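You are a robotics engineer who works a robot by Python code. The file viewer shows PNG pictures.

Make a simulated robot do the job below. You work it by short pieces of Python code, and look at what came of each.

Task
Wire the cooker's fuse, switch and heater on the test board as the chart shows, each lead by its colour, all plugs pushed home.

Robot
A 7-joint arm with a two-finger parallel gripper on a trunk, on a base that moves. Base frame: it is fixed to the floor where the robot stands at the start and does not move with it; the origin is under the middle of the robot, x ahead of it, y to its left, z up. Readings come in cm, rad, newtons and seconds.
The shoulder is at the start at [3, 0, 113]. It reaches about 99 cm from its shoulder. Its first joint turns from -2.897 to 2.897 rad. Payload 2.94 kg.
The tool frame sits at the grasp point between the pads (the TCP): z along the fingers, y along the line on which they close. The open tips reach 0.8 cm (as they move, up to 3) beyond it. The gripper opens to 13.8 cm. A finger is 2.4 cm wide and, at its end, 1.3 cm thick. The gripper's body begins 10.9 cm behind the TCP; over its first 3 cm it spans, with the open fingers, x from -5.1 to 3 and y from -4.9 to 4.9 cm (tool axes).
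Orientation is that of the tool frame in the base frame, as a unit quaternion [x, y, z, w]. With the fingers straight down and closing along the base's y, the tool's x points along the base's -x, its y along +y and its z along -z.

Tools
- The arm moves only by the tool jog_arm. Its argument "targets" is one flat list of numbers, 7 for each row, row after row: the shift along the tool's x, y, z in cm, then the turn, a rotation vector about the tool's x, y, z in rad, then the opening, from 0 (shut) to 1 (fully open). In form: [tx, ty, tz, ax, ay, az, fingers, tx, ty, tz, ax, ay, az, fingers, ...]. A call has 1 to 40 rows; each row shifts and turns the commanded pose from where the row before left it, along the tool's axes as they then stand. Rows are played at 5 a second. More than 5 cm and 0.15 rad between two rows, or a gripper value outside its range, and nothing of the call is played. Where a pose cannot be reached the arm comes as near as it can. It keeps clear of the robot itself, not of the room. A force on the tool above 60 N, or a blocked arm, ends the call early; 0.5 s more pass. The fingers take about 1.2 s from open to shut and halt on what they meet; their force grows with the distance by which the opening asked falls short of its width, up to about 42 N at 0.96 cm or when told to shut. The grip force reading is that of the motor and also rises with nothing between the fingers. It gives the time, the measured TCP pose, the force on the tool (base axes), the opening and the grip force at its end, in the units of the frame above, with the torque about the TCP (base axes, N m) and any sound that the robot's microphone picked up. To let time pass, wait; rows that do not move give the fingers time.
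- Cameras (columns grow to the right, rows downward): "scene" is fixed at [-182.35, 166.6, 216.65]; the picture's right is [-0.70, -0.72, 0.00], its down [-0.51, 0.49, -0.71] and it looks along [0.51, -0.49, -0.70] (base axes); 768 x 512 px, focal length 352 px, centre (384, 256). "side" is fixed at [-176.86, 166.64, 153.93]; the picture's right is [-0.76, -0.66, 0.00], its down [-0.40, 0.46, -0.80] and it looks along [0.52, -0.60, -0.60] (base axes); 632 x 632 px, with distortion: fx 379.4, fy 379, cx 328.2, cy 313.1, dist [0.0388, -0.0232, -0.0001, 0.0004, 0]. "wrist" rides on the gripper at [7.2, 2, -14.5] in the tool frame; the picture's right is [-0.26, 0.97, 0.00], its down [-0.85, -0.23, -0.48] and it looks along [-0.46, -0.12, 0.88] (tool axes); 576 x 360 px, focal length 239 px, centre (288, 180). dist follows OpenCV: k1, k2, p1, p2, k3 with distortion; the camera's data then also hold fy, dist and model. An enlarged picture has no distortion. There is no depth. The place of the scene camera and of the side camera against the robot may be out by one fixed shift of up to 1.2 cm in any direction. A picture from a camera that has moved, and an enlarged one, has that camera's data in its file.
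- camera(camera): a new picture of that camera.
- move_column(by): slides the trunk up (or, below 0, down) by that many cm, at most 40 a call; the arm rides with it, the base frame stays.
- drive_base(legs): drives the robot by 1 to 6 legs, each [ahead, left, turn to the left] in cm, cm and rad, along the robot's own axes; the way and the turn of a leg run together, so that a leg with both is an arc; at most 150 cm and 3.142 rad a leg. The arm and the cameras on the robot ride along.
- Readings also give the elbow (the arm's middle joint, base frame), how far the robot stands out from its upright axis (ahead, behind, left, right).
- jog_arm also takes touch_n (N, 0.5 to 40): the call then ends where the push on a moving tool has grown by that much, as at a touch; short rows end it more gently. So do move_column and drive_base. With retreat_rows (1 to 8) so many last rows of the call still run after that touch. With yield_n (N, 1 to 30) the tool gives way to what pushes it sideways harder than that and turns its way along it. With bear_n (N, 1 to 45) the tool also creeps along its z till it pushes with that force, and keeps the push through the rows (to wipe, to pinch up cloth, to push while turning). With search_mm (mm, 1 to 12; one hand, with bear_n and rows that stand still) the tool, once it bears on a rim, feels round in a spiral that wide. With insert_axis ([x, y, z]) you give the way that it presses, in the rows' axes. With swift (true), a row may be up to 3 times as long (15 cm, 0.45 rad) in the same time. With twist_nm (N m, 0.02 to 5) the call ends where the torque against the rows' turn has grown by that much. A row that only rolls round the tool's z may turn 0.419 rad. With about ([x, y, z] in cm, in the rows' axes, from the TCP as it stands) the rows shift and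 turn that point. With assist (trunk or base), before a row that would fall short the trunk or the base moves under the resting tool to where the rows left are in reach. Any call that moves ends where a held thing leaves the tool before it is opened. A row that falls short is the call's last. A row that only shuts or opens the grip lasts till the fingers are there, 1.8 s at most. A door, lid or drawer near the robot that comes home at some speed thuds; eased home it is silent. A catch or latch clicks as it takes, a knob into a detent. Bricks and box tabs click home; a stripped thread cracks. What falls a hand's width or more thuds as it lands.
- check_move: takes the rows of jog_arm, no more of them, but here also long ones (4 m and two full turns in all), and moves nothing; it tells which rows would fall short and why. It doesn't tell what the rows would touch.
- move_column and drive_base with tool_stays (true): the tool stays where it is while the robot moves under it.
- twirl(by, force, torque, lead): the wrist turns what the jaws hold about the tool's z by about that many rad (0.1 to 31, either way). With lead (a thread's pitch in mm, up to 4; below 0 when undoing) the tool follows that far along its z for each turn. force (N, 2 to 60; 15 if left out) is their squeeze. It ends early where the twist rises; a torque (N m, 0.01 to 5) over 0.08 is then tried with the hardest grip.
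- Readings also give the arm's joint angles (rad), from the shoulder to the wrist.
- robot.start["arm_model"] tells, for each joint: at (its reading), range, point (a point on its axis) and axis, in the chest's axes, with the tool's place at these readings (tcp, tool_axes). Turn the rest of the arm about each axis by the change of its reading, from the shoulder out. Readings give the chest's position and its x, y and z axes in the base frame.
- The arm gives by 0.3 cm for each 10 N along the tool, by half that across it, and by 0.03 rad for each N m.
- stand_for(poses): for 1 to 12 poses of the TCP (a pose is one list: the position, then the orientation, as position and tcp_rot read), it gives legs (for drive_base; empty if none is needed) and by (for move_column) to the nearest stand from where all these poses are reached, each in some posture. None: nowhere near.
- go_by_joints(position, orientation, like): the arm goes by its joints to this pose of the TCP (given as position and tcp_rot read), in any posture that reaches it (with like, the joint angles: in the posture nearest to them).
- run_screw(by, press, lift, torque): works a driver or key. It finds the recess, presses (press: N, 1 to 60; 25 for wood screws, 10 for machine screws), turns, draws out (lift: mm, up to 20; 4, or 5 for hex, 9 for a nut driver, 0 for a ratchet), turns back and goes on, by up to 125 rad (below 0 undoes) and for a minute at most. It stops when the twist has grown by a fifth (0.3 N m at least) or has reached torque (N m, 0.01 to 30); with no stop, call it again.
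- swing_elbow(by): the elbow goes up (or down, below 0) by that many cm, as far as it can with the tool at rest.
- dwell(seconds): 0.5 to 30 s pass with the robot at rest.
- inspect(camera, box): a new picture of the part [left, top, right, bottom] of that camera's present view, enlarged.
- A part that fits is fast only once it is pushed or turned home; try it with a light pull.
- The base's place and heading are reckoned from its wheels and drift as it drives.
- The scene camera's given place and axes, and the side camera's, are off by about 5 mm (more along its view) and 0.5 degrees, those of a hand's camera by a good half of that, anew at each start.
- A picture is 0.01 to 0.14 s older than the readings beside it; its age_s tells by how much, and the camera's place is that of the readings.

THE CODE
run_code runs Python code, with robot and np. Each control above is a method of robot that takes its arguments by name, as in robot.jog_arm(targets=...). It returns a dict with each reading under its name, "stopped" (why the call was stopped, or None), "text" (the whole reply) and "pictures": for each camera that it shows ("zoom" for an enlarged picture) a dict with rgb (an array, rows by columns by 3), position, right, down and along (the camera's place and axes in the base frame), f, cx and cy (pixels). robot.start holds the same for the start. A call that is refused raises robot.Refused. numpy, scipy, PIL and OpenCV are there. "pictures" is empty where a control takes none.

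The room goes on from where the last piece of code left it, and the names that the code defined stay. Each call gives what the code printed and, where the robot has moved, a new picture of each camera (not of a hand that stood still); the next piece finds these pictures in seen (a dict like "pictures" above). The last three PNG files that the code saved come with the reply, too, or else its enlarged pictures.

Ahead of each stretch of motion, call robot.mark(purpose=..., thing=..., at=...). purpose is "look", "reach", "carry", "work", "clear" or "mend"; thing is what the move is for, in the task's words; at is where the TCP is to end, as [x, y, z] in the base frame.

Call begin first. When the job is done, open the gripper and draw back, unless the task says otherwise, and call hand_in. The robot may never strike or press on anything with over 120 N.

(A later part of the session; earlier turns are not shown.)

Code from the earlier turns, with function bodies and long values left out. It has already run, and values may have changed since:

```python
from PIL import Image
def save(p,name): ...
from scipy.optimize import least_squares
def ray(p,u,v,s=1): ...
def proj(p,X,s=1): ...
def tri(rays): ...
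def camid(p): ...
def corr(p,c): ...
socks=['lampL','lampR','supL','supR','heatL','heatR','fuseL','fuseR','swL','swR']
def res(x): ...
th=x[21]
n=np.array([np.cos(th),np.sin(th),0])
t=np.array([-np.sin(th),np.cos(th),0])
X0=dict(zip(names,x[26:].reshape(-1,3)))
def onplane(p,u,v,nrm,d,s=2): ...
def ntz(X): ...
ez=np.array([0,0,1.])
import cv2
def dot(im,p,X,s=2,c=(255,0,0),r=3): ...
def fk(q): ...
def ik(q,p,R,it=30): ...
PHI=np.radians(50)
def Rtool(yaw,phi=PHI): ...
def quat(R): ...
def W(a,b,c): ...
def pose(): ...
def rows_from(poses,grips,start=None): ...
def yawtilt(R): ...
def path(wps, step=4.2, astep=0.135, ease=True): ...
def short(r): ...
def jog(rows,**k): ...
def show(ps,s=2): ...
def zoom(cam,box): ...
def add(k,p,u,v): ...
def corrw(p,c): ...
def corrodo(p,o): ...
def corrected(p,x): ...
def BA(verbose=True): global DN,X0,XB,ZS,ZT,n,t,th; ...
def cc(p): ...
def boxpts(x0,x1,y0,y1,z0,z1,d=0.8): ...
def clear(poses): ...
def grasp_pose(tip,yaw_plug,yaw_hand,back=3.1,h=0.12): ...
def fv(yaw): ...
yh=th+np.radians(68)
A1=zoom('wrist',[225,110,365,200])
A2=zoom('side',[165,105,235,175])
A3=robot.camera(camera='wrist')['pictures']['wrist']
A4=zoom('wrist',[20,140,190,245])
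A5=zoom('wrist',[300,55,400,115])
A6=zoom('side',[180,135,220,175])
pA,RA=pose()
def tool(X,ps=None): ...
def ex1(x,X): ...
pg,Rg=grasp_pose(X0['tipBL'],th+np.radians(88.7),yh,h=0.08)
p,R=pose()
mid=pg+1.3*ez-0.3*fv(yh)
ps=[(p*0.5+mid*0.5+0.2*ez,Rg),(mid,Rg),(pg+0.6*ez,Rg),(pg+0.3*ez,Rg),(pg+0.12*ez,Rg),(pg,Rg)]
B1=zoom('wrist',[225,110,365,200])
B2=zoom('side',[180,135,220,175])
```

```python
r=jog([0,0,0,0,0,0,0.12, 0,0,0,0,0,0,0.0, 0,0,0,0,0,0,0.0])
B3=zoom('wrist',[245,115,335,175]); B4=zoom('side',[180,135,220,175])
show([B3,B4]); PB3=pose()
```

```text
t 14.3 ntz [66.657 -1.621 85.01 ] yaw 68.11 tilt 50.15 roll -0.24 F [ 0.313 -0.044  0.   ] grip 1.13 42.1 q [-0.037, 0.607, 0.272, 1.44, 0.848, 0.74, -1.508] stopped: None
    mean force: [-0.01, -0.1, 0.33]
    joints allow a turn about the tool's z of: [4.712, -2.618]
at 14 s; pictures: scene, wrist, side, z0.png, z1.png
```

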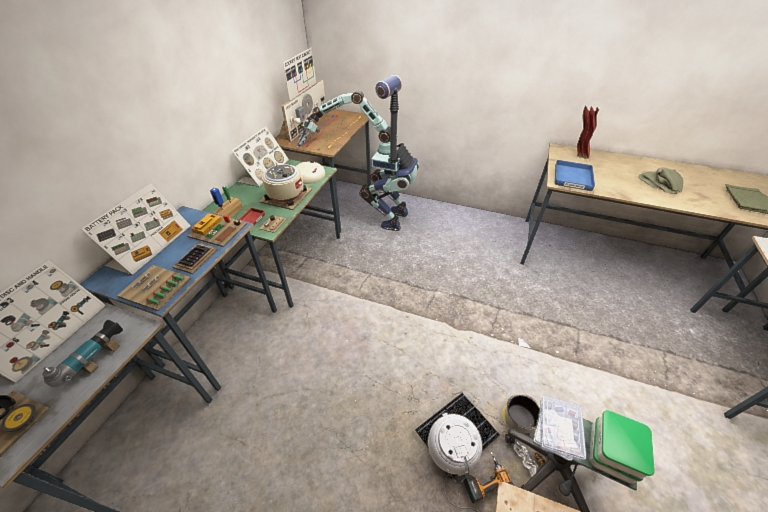

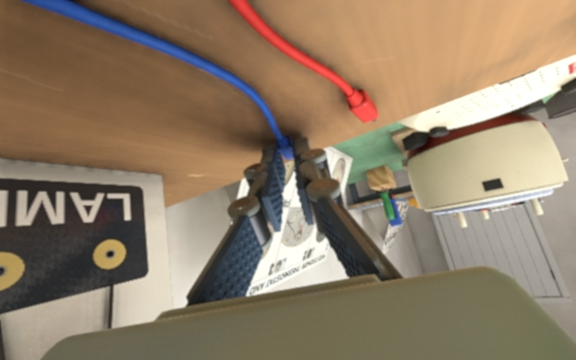

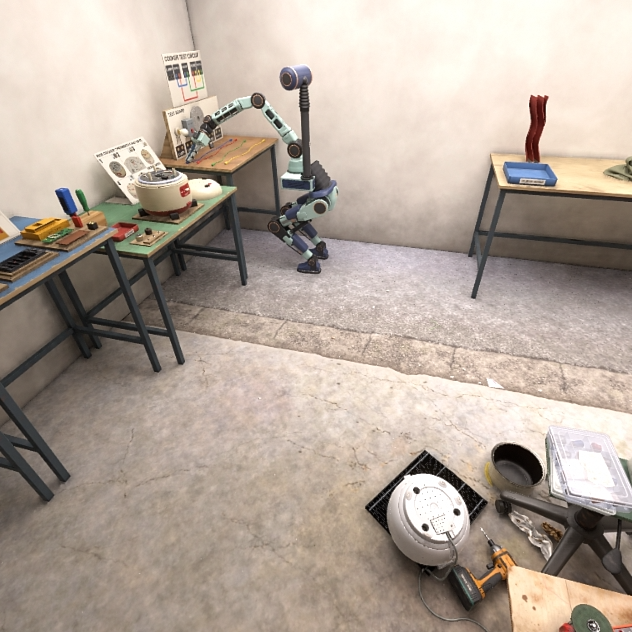

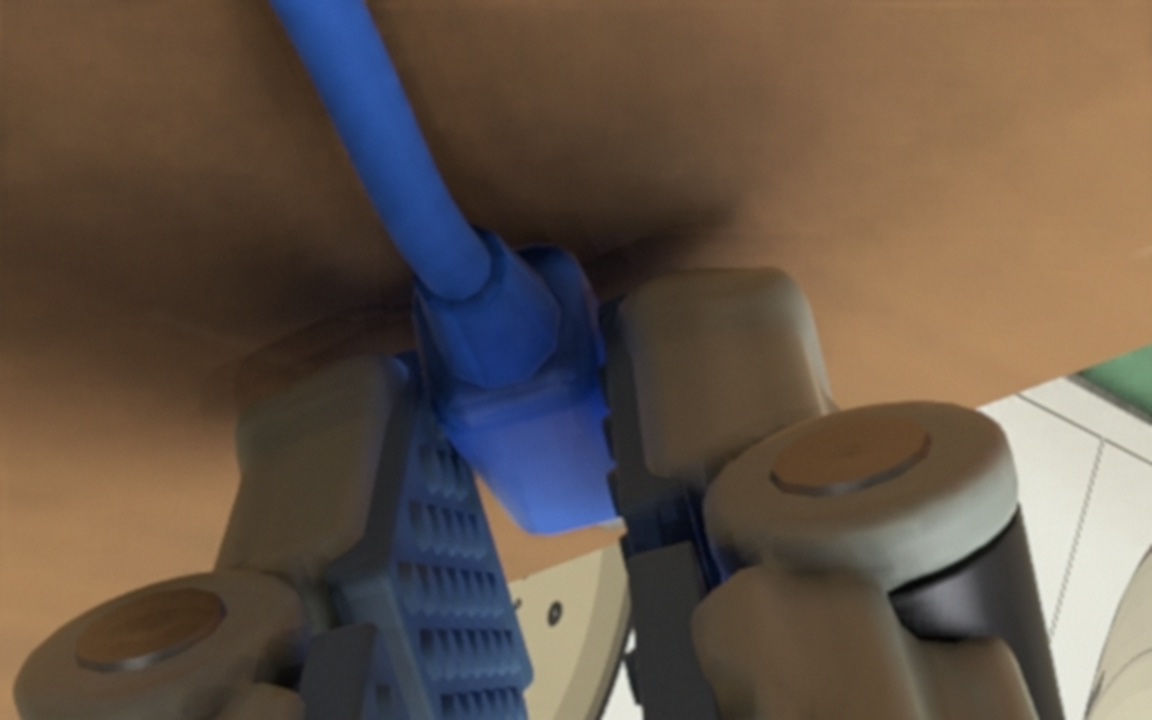

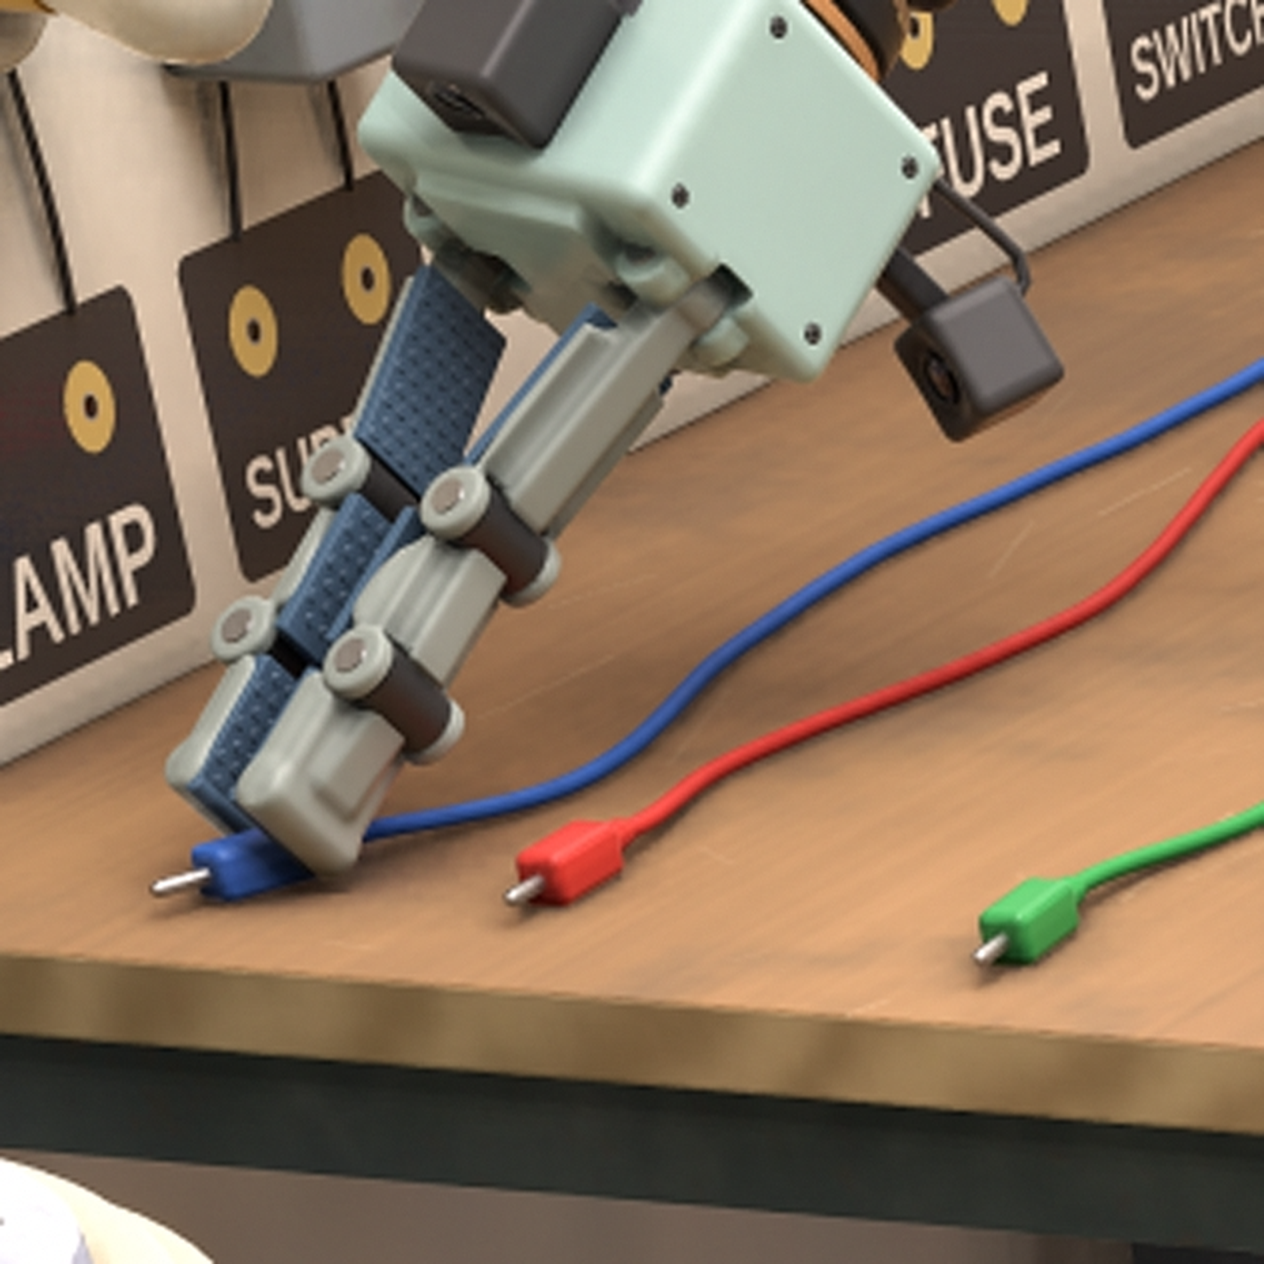

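```python
p,R=pose()
b4=cc(B4)
a=onplane(b4,152,889,R[:,1],R[:,1]@p); print('y=0',tool(a),ntz(a))
a=onplane(b4,152,889,ez,ZT); print('z',tool(a),ntz(a))
a=onplane(b4,208,876,ez,ZT); print('root z',tool(a),ntz(a))
print('check red tip',proj(b4,X0['tipRL'],2),'seen 507,899', 'green',proj(b4,X0['tipGL'],2),'seen 977,959')
def plugpts(tip,ax,up):
    sd=np.cross(up,ax); L=[]
    def seg(a,b): L.append((a,b))
    for s in(1.2,4.2):
        c=[tip-ax*s+sd*i*0.58+up*j*0.58 for i,j in((1,1),(1,-1),(-1,-1),(-1,1))]
        for i in range(4): seg(c[i],c[(i+1)%4])
    for i,j in((1,1),(1,-1),(-1,-1),(-1,1)): seg(tip-ax*1.2+sd*i*0.58+up*j*0.58,tip-ax*4.2+sd*i*0.58+up*j*0.58)
    seg(tip,tip-ax*1.2); seg(tip-ax*4.2,tip-ax*5.2)
    return L
def overlay(pic,segs,name,s=2,pts=()):
    im=np.array(Image.fromarray(pic['rgb']).resize((pic['rgb'].shape[1]*s,pic['rgb'].shape[0]*s),Image.LANCZOS)); q=cc(pic)
    for a,b in segs:
        u,v=proj(q,a,s)-.5,proj(q,b,s)-.5
        cv2.line(im,tuple(int(round(i*8)) for i in u),tuple(int(round(i*8)) for i in v),(255,255,255),1,cv2.LINE_AA,3)
    for X in pts: dot(im,q,X,s,(255,0,255),3)
    Image.fromarray(im).save(name)
tipw=onplane(b4,152,889,ez,ZT); tl=tool(tipw); tl[1]=0; tipw=p+R@tl; print(tl)
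yw,_=yawtilt(R)
overlay(B3,plugpts(tipw,fv(yw),ez),'z0.png'); overlay(B4,plugpts(tipw,fv(yw),ez),'z1.png')
```

```text
y=0 [-1.187 -0.     5.186] [68.435  2.775 82.598]
z [-1.26   0.107  5.219] [68.362  2.881 82.632]
root z [-0.437  0.274  4.232] [67.727  1.752 82.632]
check red tip [510.963 897.394] seen 507,899 green [978.813 957.669] seen 977,959
[-1.26   0.     5.219]
at 14 s; pictures: z0.png, z1.png
```

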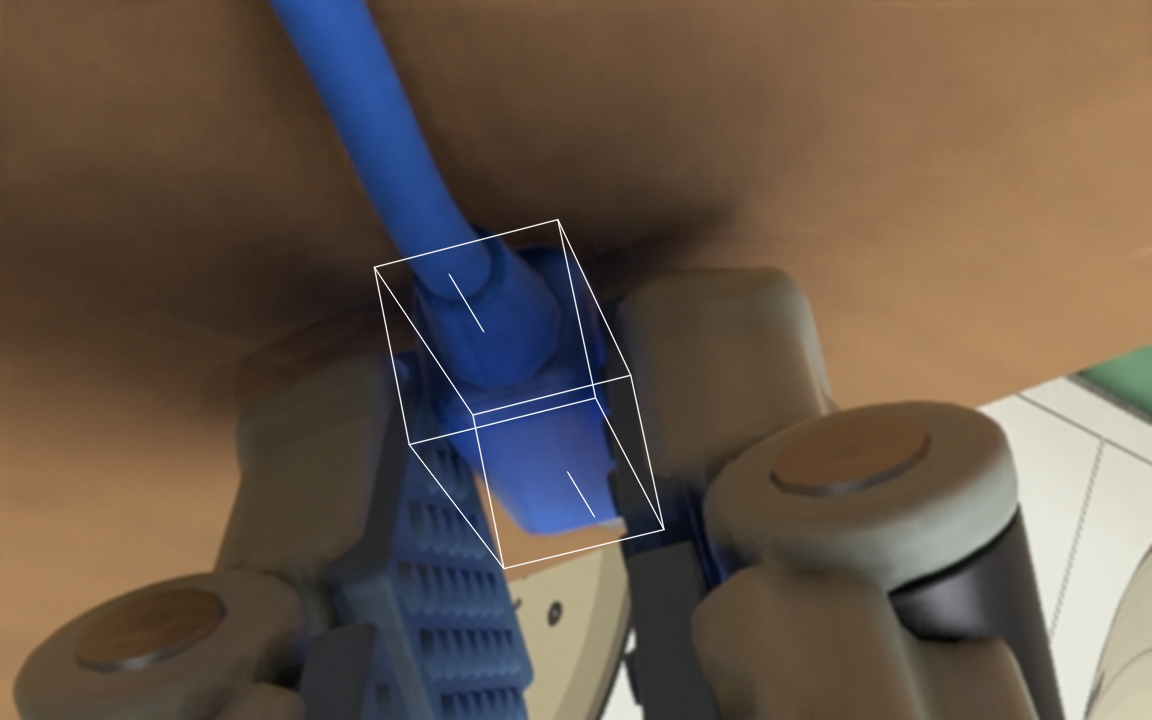

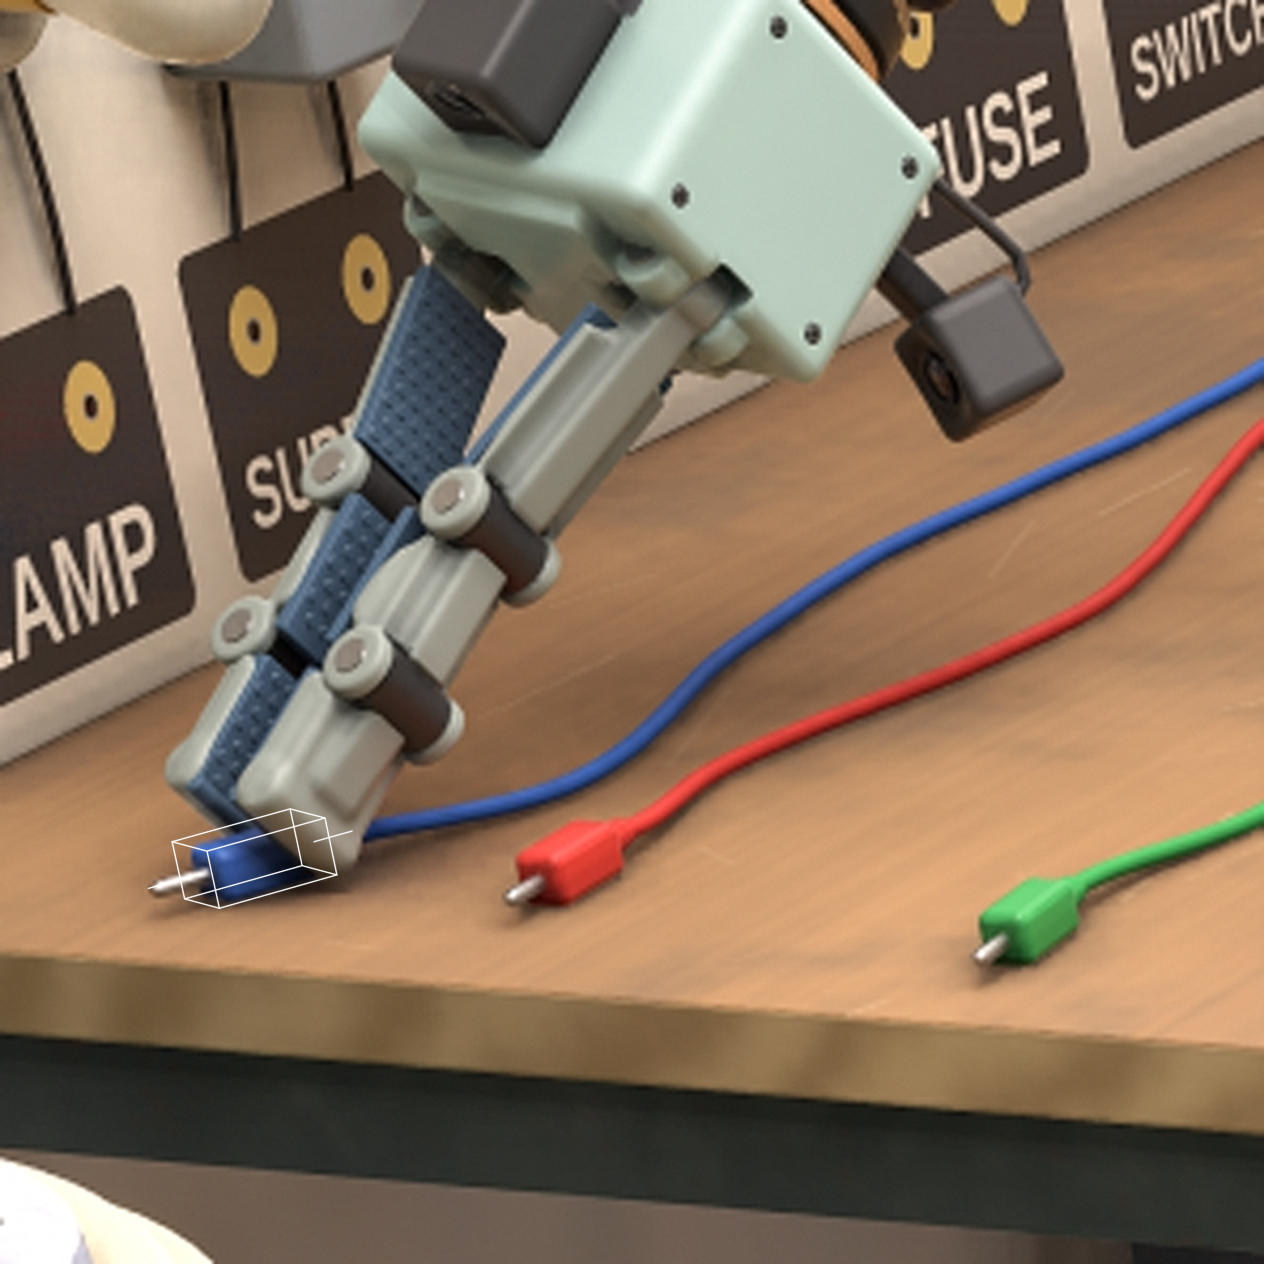

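```python
TIP=np.array([-1.26,0.1,5.2])
def ins_pose(sock,gap,tip=None,phi=PHI):
    R=Rtool(th,phi); return X0[sock]-gap*n-R@(TIP if tip is None else tip),R
p,R=pose()
pi_,Ri=ins_pose('supL',2.0)
print(ntz(pi_),clear([ins_pose('supL',-1.4)]))
ps=path([(p+2.5*ez-1.0*n-1.2*t,th+np.radians(62),PHI),(W(65.5,-13,90.3),th+np.radians(22),PHI),(pi_-1.5*n,th+np.radians(1),PHI),(pi_,th,PHI)],step=3.5,astep=0.12)
print(len(ps),clear(ps))
robot.mark(purpose='carry',thing='blue lead, left plug, to the supply left socket',at=[float(v) for v in pi_])
r=jog(rows_from(ps,[0]*len(ps)))
E1=zoom('wrist',[225,105,365,195]); E2=zoom('side',[175,125,215,165]); E3=robot.camera(camera='wrist')['pictures']['wrist']
show([E1,E2,E3])
```

```text
[ 70.93  -19.251  90.399] {'bulb': (3.63, 'body'), 'box': (0.81, 'knuckles'), 'board': (0.36, 'fingers'), 'parts': (5.65, 'knuckles'), 'table': (5.49, 'fingers')}
12 {'bulb': (1.45, 'body'), 'box': (2.99, 'knuckles'), 'board': (3.76, 'fingers'), 'parts': (6.83, 'knuckles'), 'table': (1.54, 'fingers')}
t 17.2 ntz [ 71.035 -19.097  90.39 ] yaw 0.12 tilt 49.66 roll -0.18 F [-0.315  0.938  1.7  ] grip 1.13 42.0 q [-0.867, 0.414, -0.742, 1.688, 0.18, 0.295, 0.143] stopped: None
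    joints allow a turn about the tool's z of: [3.665, -4.014]
at 17 s; pictures: scene, wrist, side, z0.png, z1.png, z2.png
```

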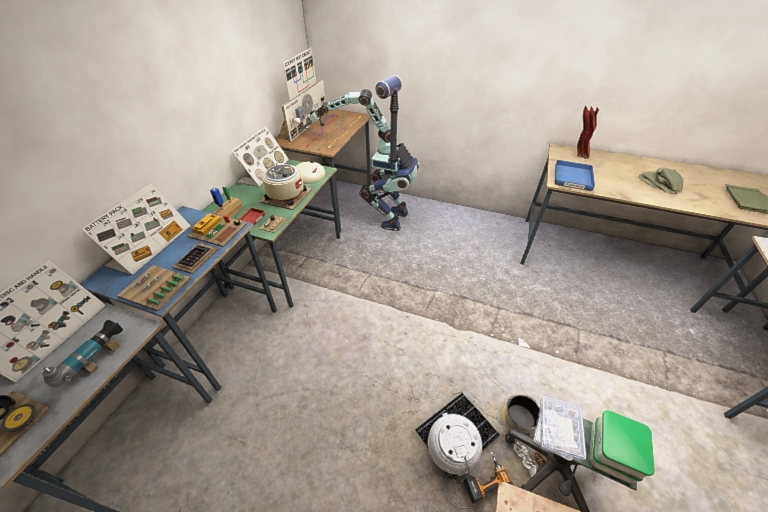

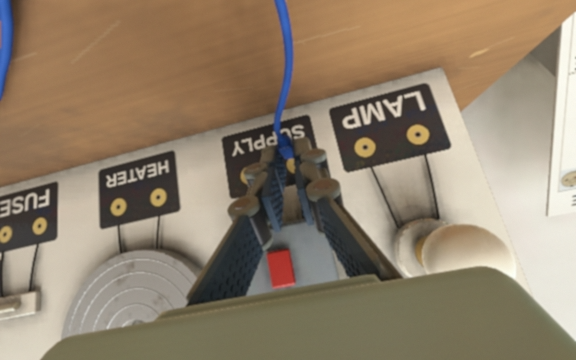

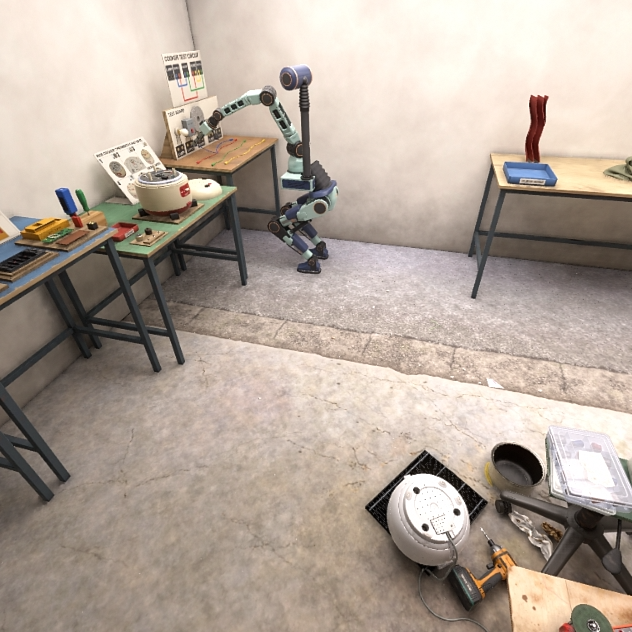

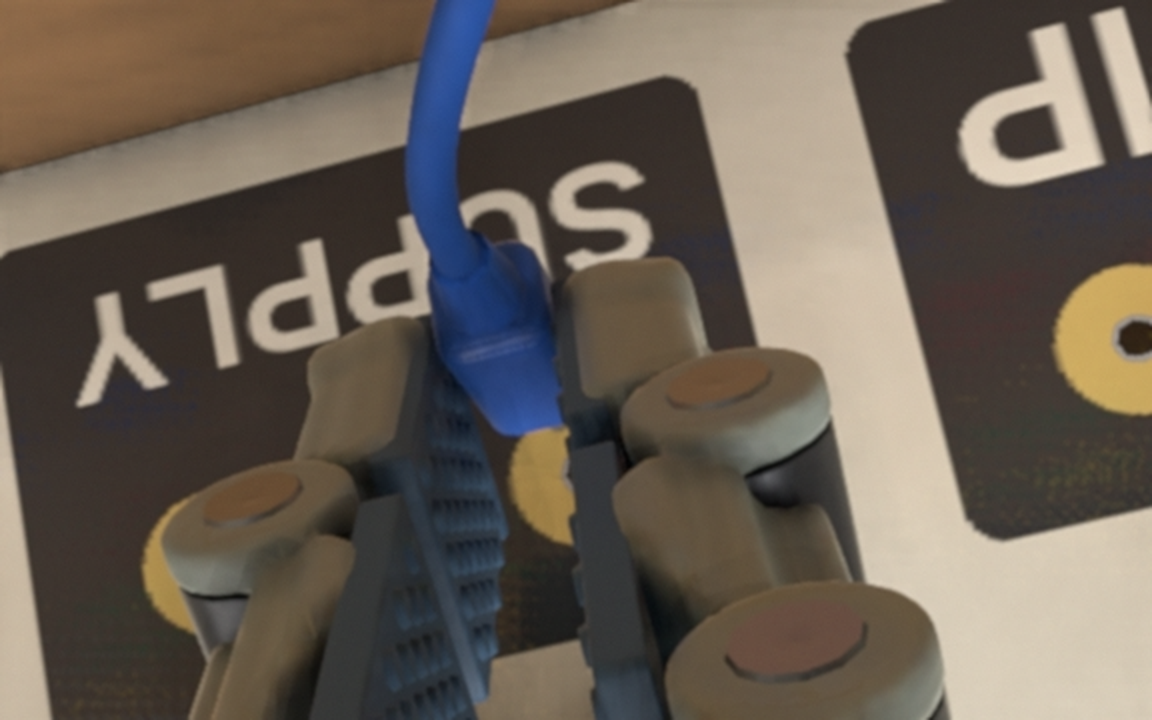

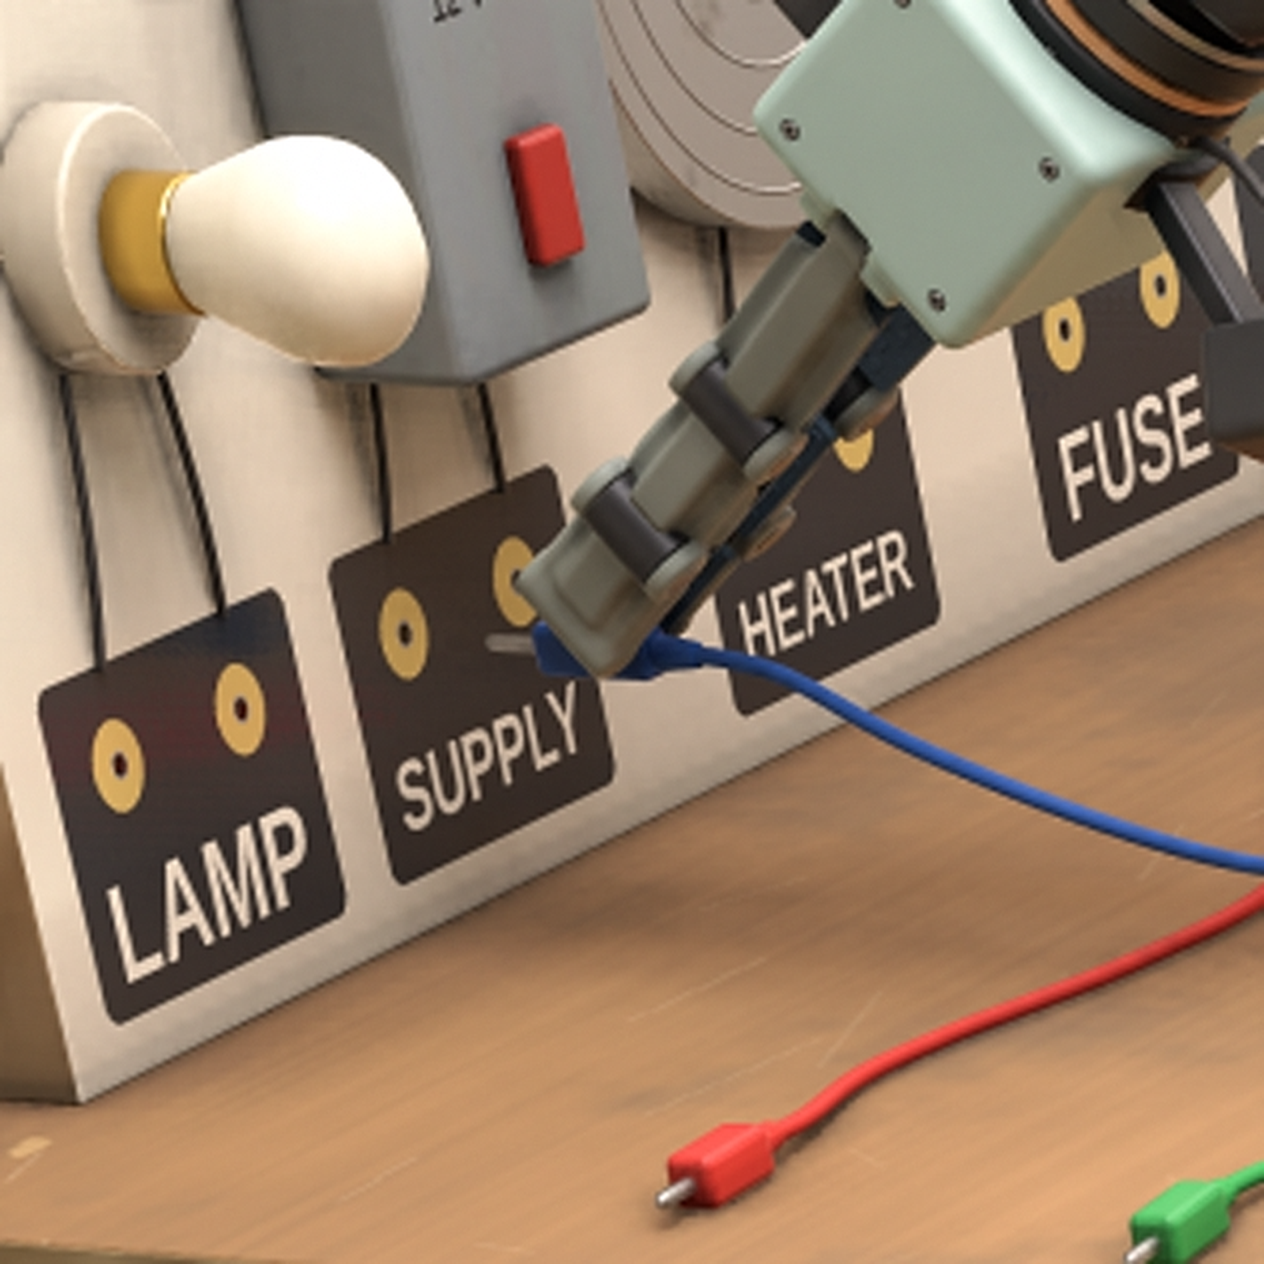

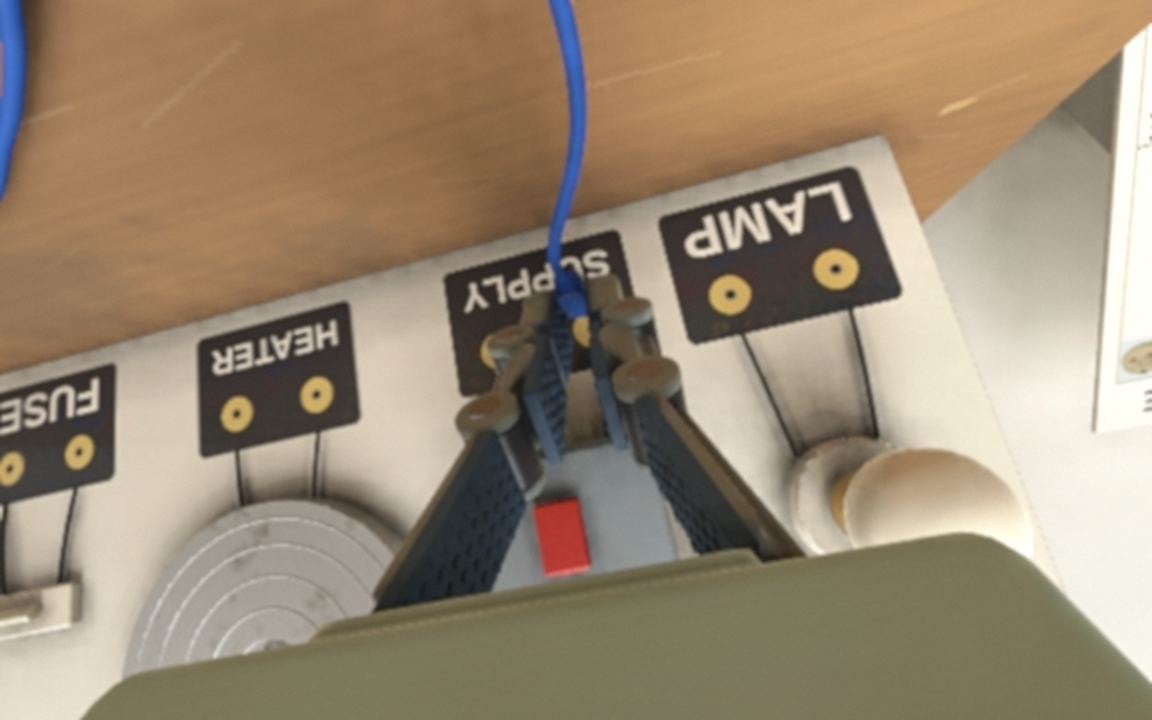

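```python
def zoom_at(cam,X,hw=48,hh=30,base=None):
    base=base or robot.camera(camera=cam)['pictures'][cam]
    u=proj(cc(base),X)
    if cam=='side':
        xx=(u-[base['cx'],base['cy']])/base['f']; r2=xx@xx; u=xx*(1+base['dist'][0]*r2+base['dist'][1]*r2*r2)*base['f']+[base['cx'],base['cy']]
    H,Wd=base['rgb'].shape[:2]
    l=int(np.clip(u[0]-hw,0,Wd-2*hw)); tp=int(np.clip(u[1]-hh,0,H-2*hh))
    return zoom(cam,[l,tp,l+2*hw,tp+2*hh])
def ring(pic,name,rad=None):
    q=cc(pic); rgb=cv2.GaussianBlur(pic['rgb'],(0,0),1.0).astype(float)
    g=np.minimum(rgb[...,0],rgb[...,1]*1.2)-rgb[...,2]
    from scipy.ndimage import map_coordinates
    C=X0[name]; pts=[]
    rr=np.linspace(0.55,1.45,91)
    for a in np.linspace(0,2*np.pi,72,endpoint=False):
        d=t*np.cos(a)+ez*np.sin(a); U=proj(q,C+rr[:,None]*d)-0.5
        if U.min()<1 or U[:,0].max()>g.shape[1]-2 or U[:,1].max()>g.shape[0]-2: continue
        v=map_coordinates(g,[U[:,1],U[:,0]],order=1); lum=map_coordinates(rgb[...,0],[U[:,1],U[:,0]],order=1)
        hi=np.median(v[:10]); lo=np.median(v[-10:])
        if hi<55 or lo>25 or lum[-10:].max()>0.55*lum[:10].min(): continue
        m=(np.median(lum[:10])+np.median(lum[-10:]))/2; i=np.argmax(lum<m)
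        if i==0: continue
        rho=rr[i-1]+0.01*(lum[i-1]-m)/(lum[i-1]-lum[i]); pts.append([rho*np.cos(a),rho*np.sin(a)])
    pts=np.array(pts)
    if len(pts)<14: return None
    f=lambda x:np.linalg.norm(pts-x[:2],axis=1)-(rad or x[2])
    s=least_squares(f,[0,0,1.],loss='cauchy',f_scale=0.015)
    return s.x,len(pts),proj(q,C+t*s.x[0]+ez*s.x[1],2),np.median(np.abs(s.fun))
def sockets(names,store=True,rad=None):
    base=robot.camera(camera='wrist')['pictures']['wrist']; out={}
    for k in names:
        u=proj(cc(base),X0[k])
        if not(8<u[0]<568 and 8<u[1]<352): continue
        z=zoom_at('wrist',X0[k],base=base); o=ring(z,k,rad)
        if o is None: print(k,'none'); continue
        print(k,'dt,dz,r',o[0],'n',o[1],'err',round(o[3],3)); out[k]=o
        if store and o[1]>45: add(k,z,*o[2])
    return out
o=sockets(['lampL','lampR','supL','supR','heatL','heatR','fuseL'])
E4=zoom('wrist',[245,115,335,175]); PE=pose()
p,R=pose(); e2=cc(E2)
print('side supL pred',proj(e2,X0['supL'],2),'seen 405,634; tip pred',proj(e2,p+R@TIP,2),'seen 487,642')
show([E4])
```

```text
lampL dt,dz,r [0.091 0.041 0.917] n 72 err 0.005
lampR dt,dz,r [0.072 0.036 0.917] n 72 err 0.005
supL dt,dz,r [0.073 0.035 0.891] n 29 err 0.005
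supR dt,dz,r [0.095 0.018 0.898] n 18 err 0.004
heatL dt,dz,r [0.087 0.015 0.922] n 72 err 0.004
heatR dt,dz,r [0.077 0.012 0.924] n 72 err 0.005
fuseL dt,dz,r [-0.015  0.002  0.926] n 72 err 0.004
side supL pred [403.692 633.29 ] seen 405,634; tip pred [477.313 642.056] seen 487,642
at 17 s; pictures: z0.png
```

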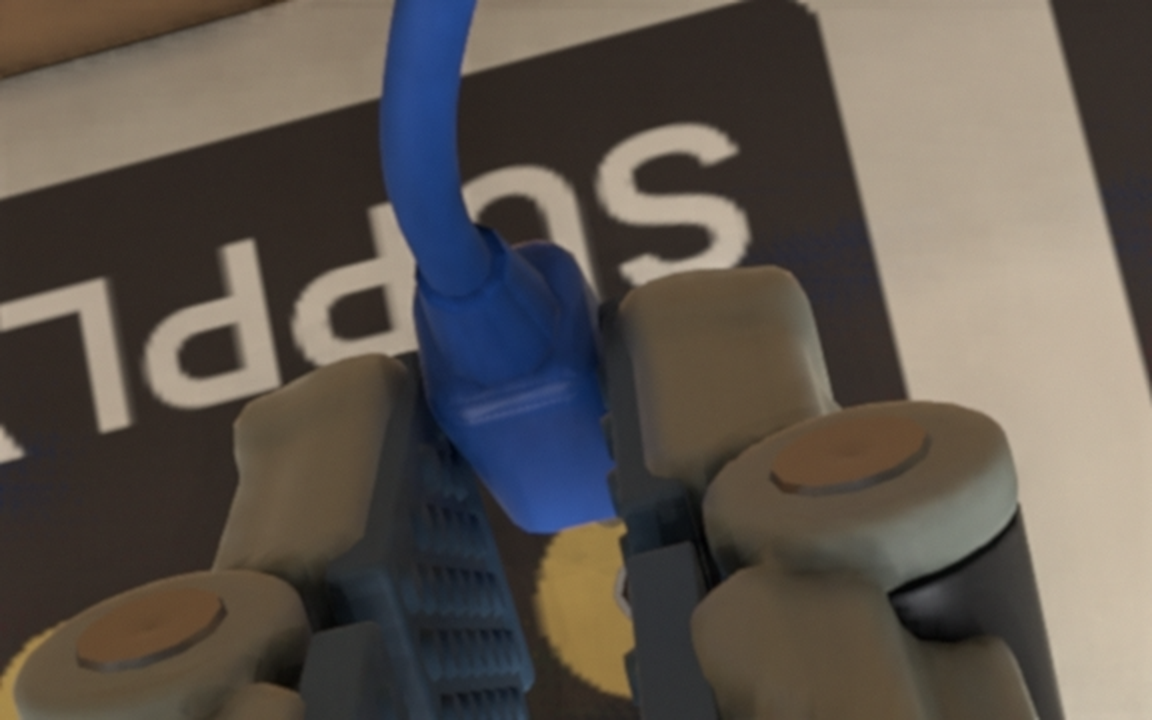

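```python
for nm,u,v in [('supL',405,634),('lampL',119,766),('lampR',241,709),('fuseL',1065,331),('fuseR',1160,286)]: add(nm,E2,u,v)
BA(False)
for k in socks: print(k,ntz(X0[k]))
o=sockets(['lampR','supL','supR','heatL'],store=False,rad=0.915)
p,R=pose()
a,e=tri([ray(cc(E4),613,511,2),ray(cc(E2),487,642,2)]); print('tip',tool(a),ntz(a),e)
a2=tri([ray(cc(B3),613,513,2),ray(cc(B4),152,889,2)]); print('tip on table',tool(a2[0],PB3),ntz(a2[0]),a2[1])
```

```text
cost 44.1 n res 264 wrist [-0.064  0.161 -0.004] [-2.744 -4.823 -2.948] sd [0.032 0.057 0.024] [0.804 0.703 0.679] odo [ 0.208 -0.887 -0.003 -0.074]
th,dn,zs,zt,lean [ 0.462 77.763 88.013 82.599  0.   ] [0.001 0.101 0.057 0.066 0.001]
lampL [77.76  -7.578 88.01 ]
lampR [ 77.753 -12.405  88.012]
supL [ 77.756 -19.149  88.012]
supR [ 77.765 -23.975  88.014]
heatL [ 77.765 -34.177  88.015]
heatR [ 77.764 -39.004  88.014]
fuseL [ 77.754 -49.249  88.014]
fuseR [ 77.759 -54.066  88.014]
swL [ 77.757 -60.766  88.013]
swR [ 77.76  -65.562  88.013]
lampR dt,dz,r [0.005 0.019 1.   ] n 72 err 0.005
supL dt,dz,r [0.042 0.022 1.   ] n 28 err 0.005
supR dt,dz,r [0.049 0.005 1.   ] n 14 err 0.003
heatL dt,dz,r [0.016 0.009 1.   ] n 72 err 0.006
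tip [-1.169  0.06   5.123] [ 75.687 -19.071  87.965] [0.0, 0.0]
tip on table [-1.289  0.11   5.289] [68.388  2.918 82.61 ] [0.01, 0.01]
at 17 s; pictures: 063_zoom.png, 064_zoom.png, 065_zoom.png
```

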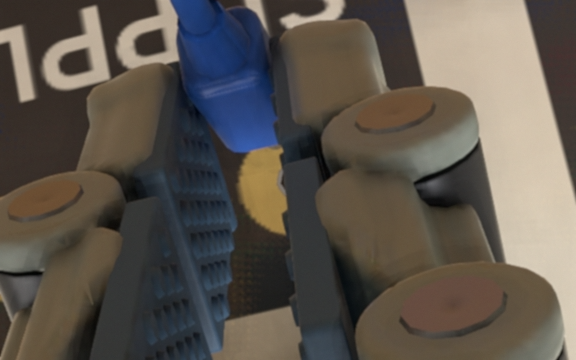

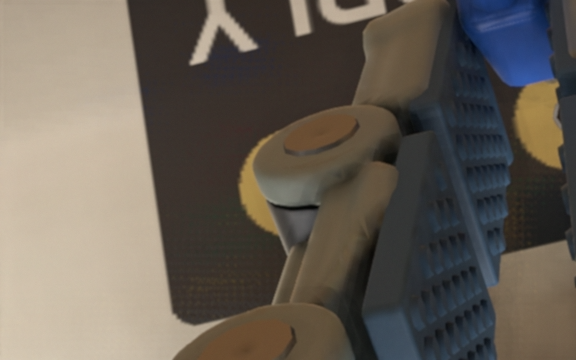

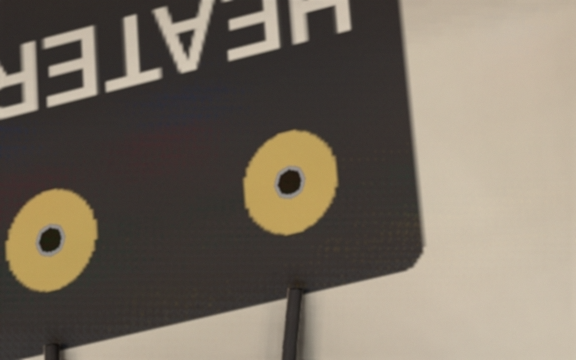

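```python
TIP=np.array([-1.2,0.07,5.15]); PH=np.radians(50.15)
def tipnow(): p,R=pose(); return ntz(p+R@TIP)
def gap_rows(sock,gaps,off=np.zeros(3),g=0):
    ps=[]
    for d in gaps:
        p_,R_=ins_pose(sock,d,phi=PH); ps.append((p_+off,R_))
    return rows_from(ps,[g]*len(ps))
robot.mark(purpose='work',thing='blue plug into the supply left socket',at=[float(v) for v in ins_pose('supL',-1.3)[0]])
r=jog(gap_rows('supL',[1.6,1.1,0.65,0.35,0.15,0,-0.15,-0.3,-0.45,-0.6,-0.75,-0.9,-1.05,-1.2],off=0.03*t+0.02*ez),touch_n=6)
print(tipnow(),ntz(X0['supL']),r['wrist_torque'])
F1=zoom('wrist',[245,115,335,175]); F2=zoom('side',[175,125,215,165]); show([F1,F2])
```

```text
t 20.9 ntz [ 73.799 -19.215  90.32 ] yaw -0.15 tilt 50.5 roll 0.25 F [-0.226  1.565  1.   ] grip 1.13 41.1 q [-0.775, 0.473, -0.674, 1.599, 0.22, 0.298, 0.117] stopped: stopped in row 14: the force on the tool changed by as much as was asked; the commanded pose now lies on the row's line, as far along as the tool got
    joints allow a turn about the tool's z of: [3.491, -4.014]
    stopped in row 14: the force on the tool changed by as much as was asked; the commanded pose now lies on the row's line, as far along as the tool got
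[ 78.537 -19.147  87.971] [ 77.756 -19.149  88.012] [0.03, -0.08, 0.08]
at 21 s; pictures: scene, wrist, side, z0.png, z1.png
```

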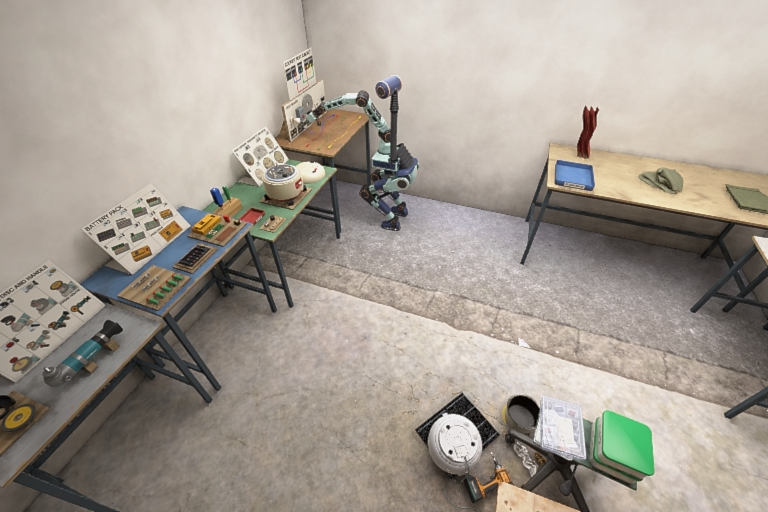

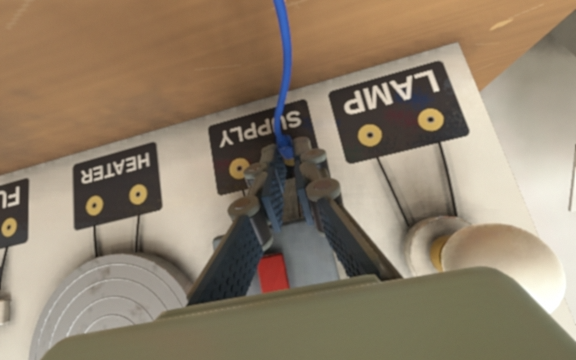

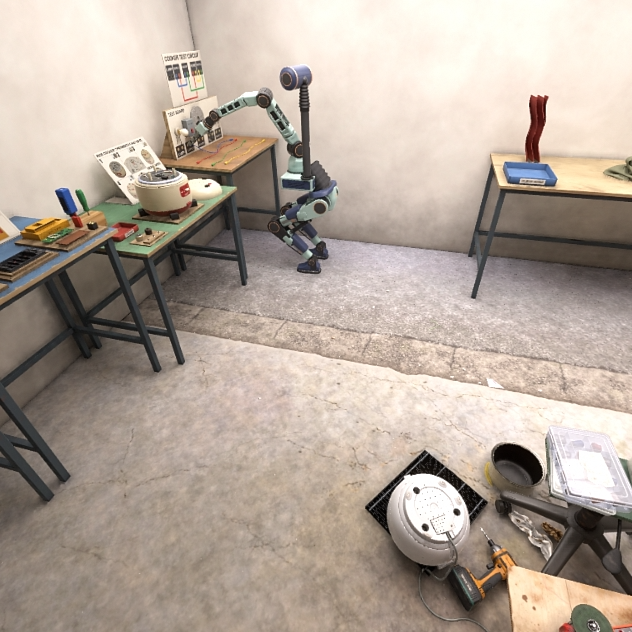

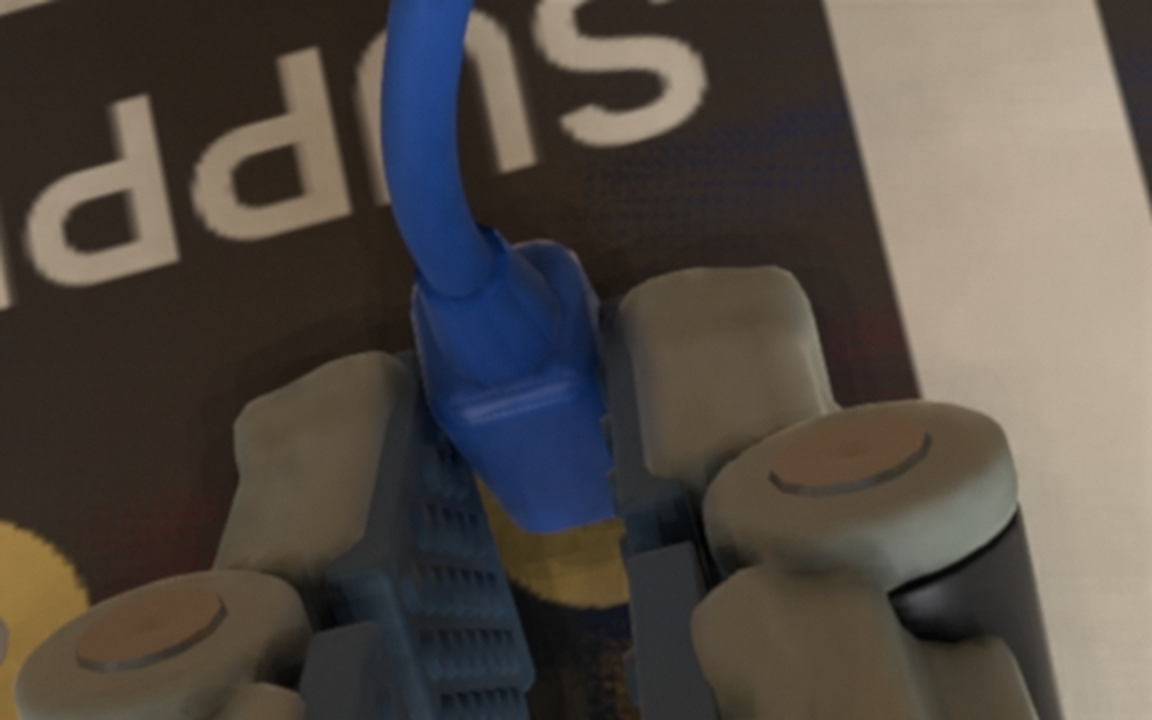

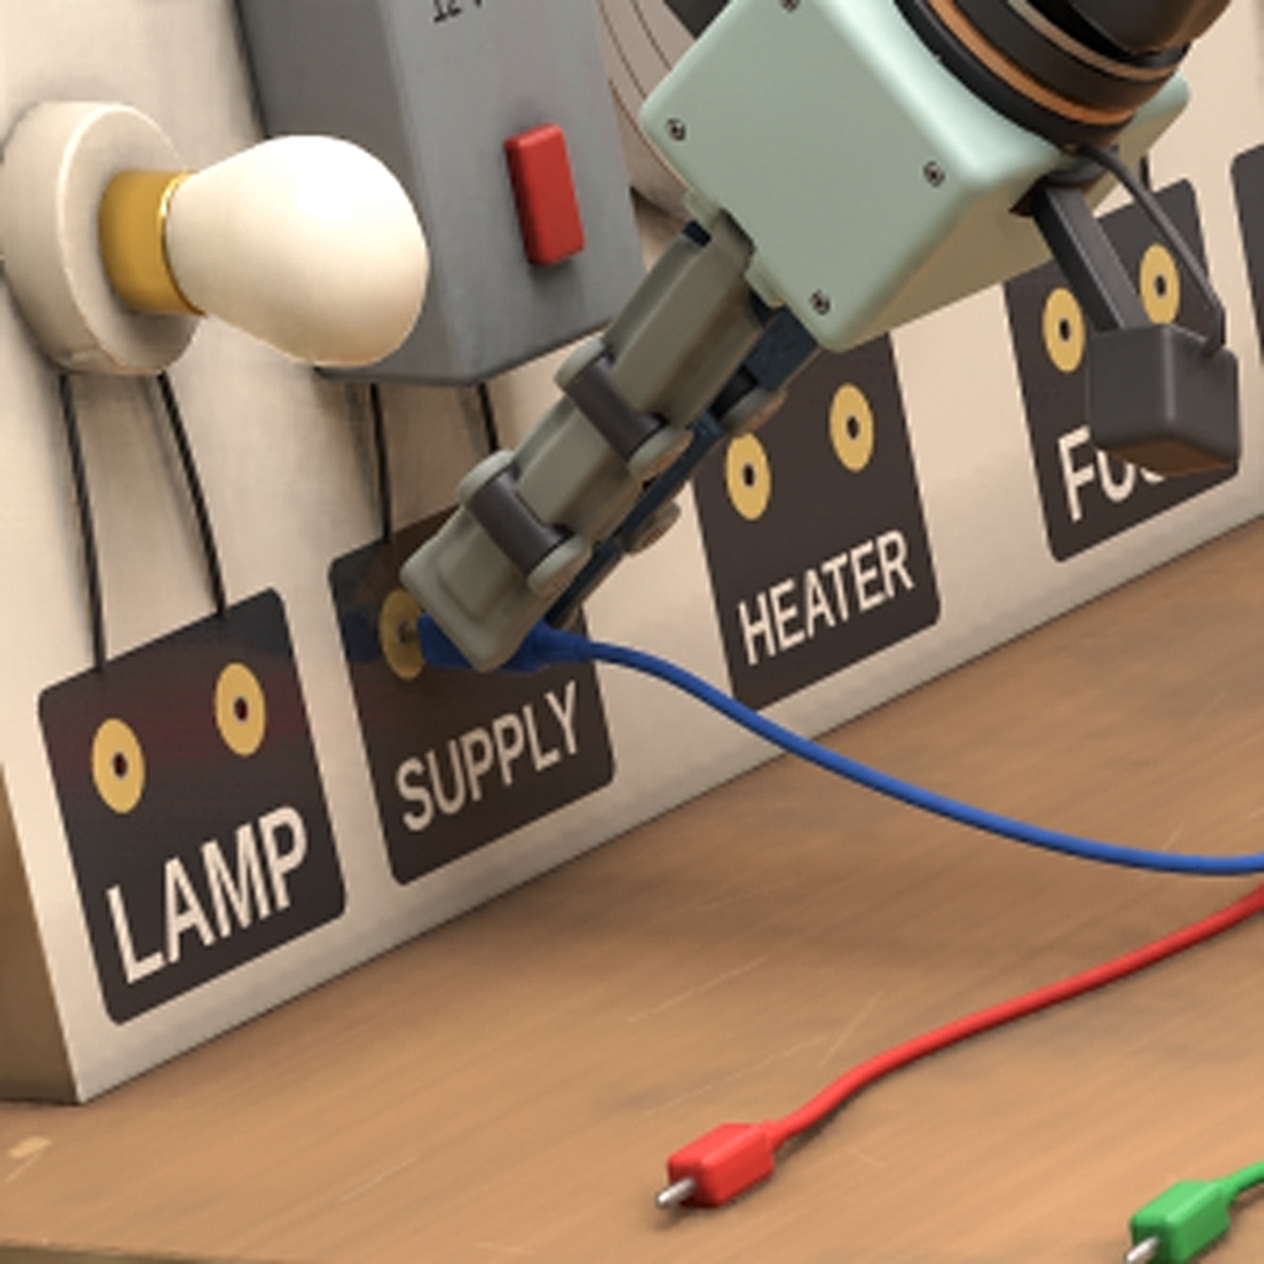

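```python
def push_rows(steps,g=0):
    p,R=pose(); d=R.T@n
    return [float(v) for s in steps for v in list(d*s)+[0,0,0,g]]
r=jog(push_rows([0.15]*9),touch_n=22)
print(tipnow(),ntz(X0['supL']),r['wrist_torque'])
F1=zoom('wrist',[245,115,335,175]); F2=zoom('side',[175,125,215,165]); show([F1,F2])
```

```text
t 22.9 ntz [ 74.376 -19.223  90.46 ] yaw -0.2 tilt 49.48 roll 0.38 F [-18.204   1.353   0.8  ] grip 1.13 42.3 q [-0.738, 0.494, -0.648, 1.546, 0.232, 0.346, 0.105] stopped: None
    joints allow a turn about the tool's z of: [3.491, -4.014]
    heard: snap
[ 79.071 -19.153  88.027] [ 77.756 -19.149  88.012] [-0.14, 0.33, -0.02]
at 23 s; pictures: scene, wrist, side, z0.png, z1.png
```

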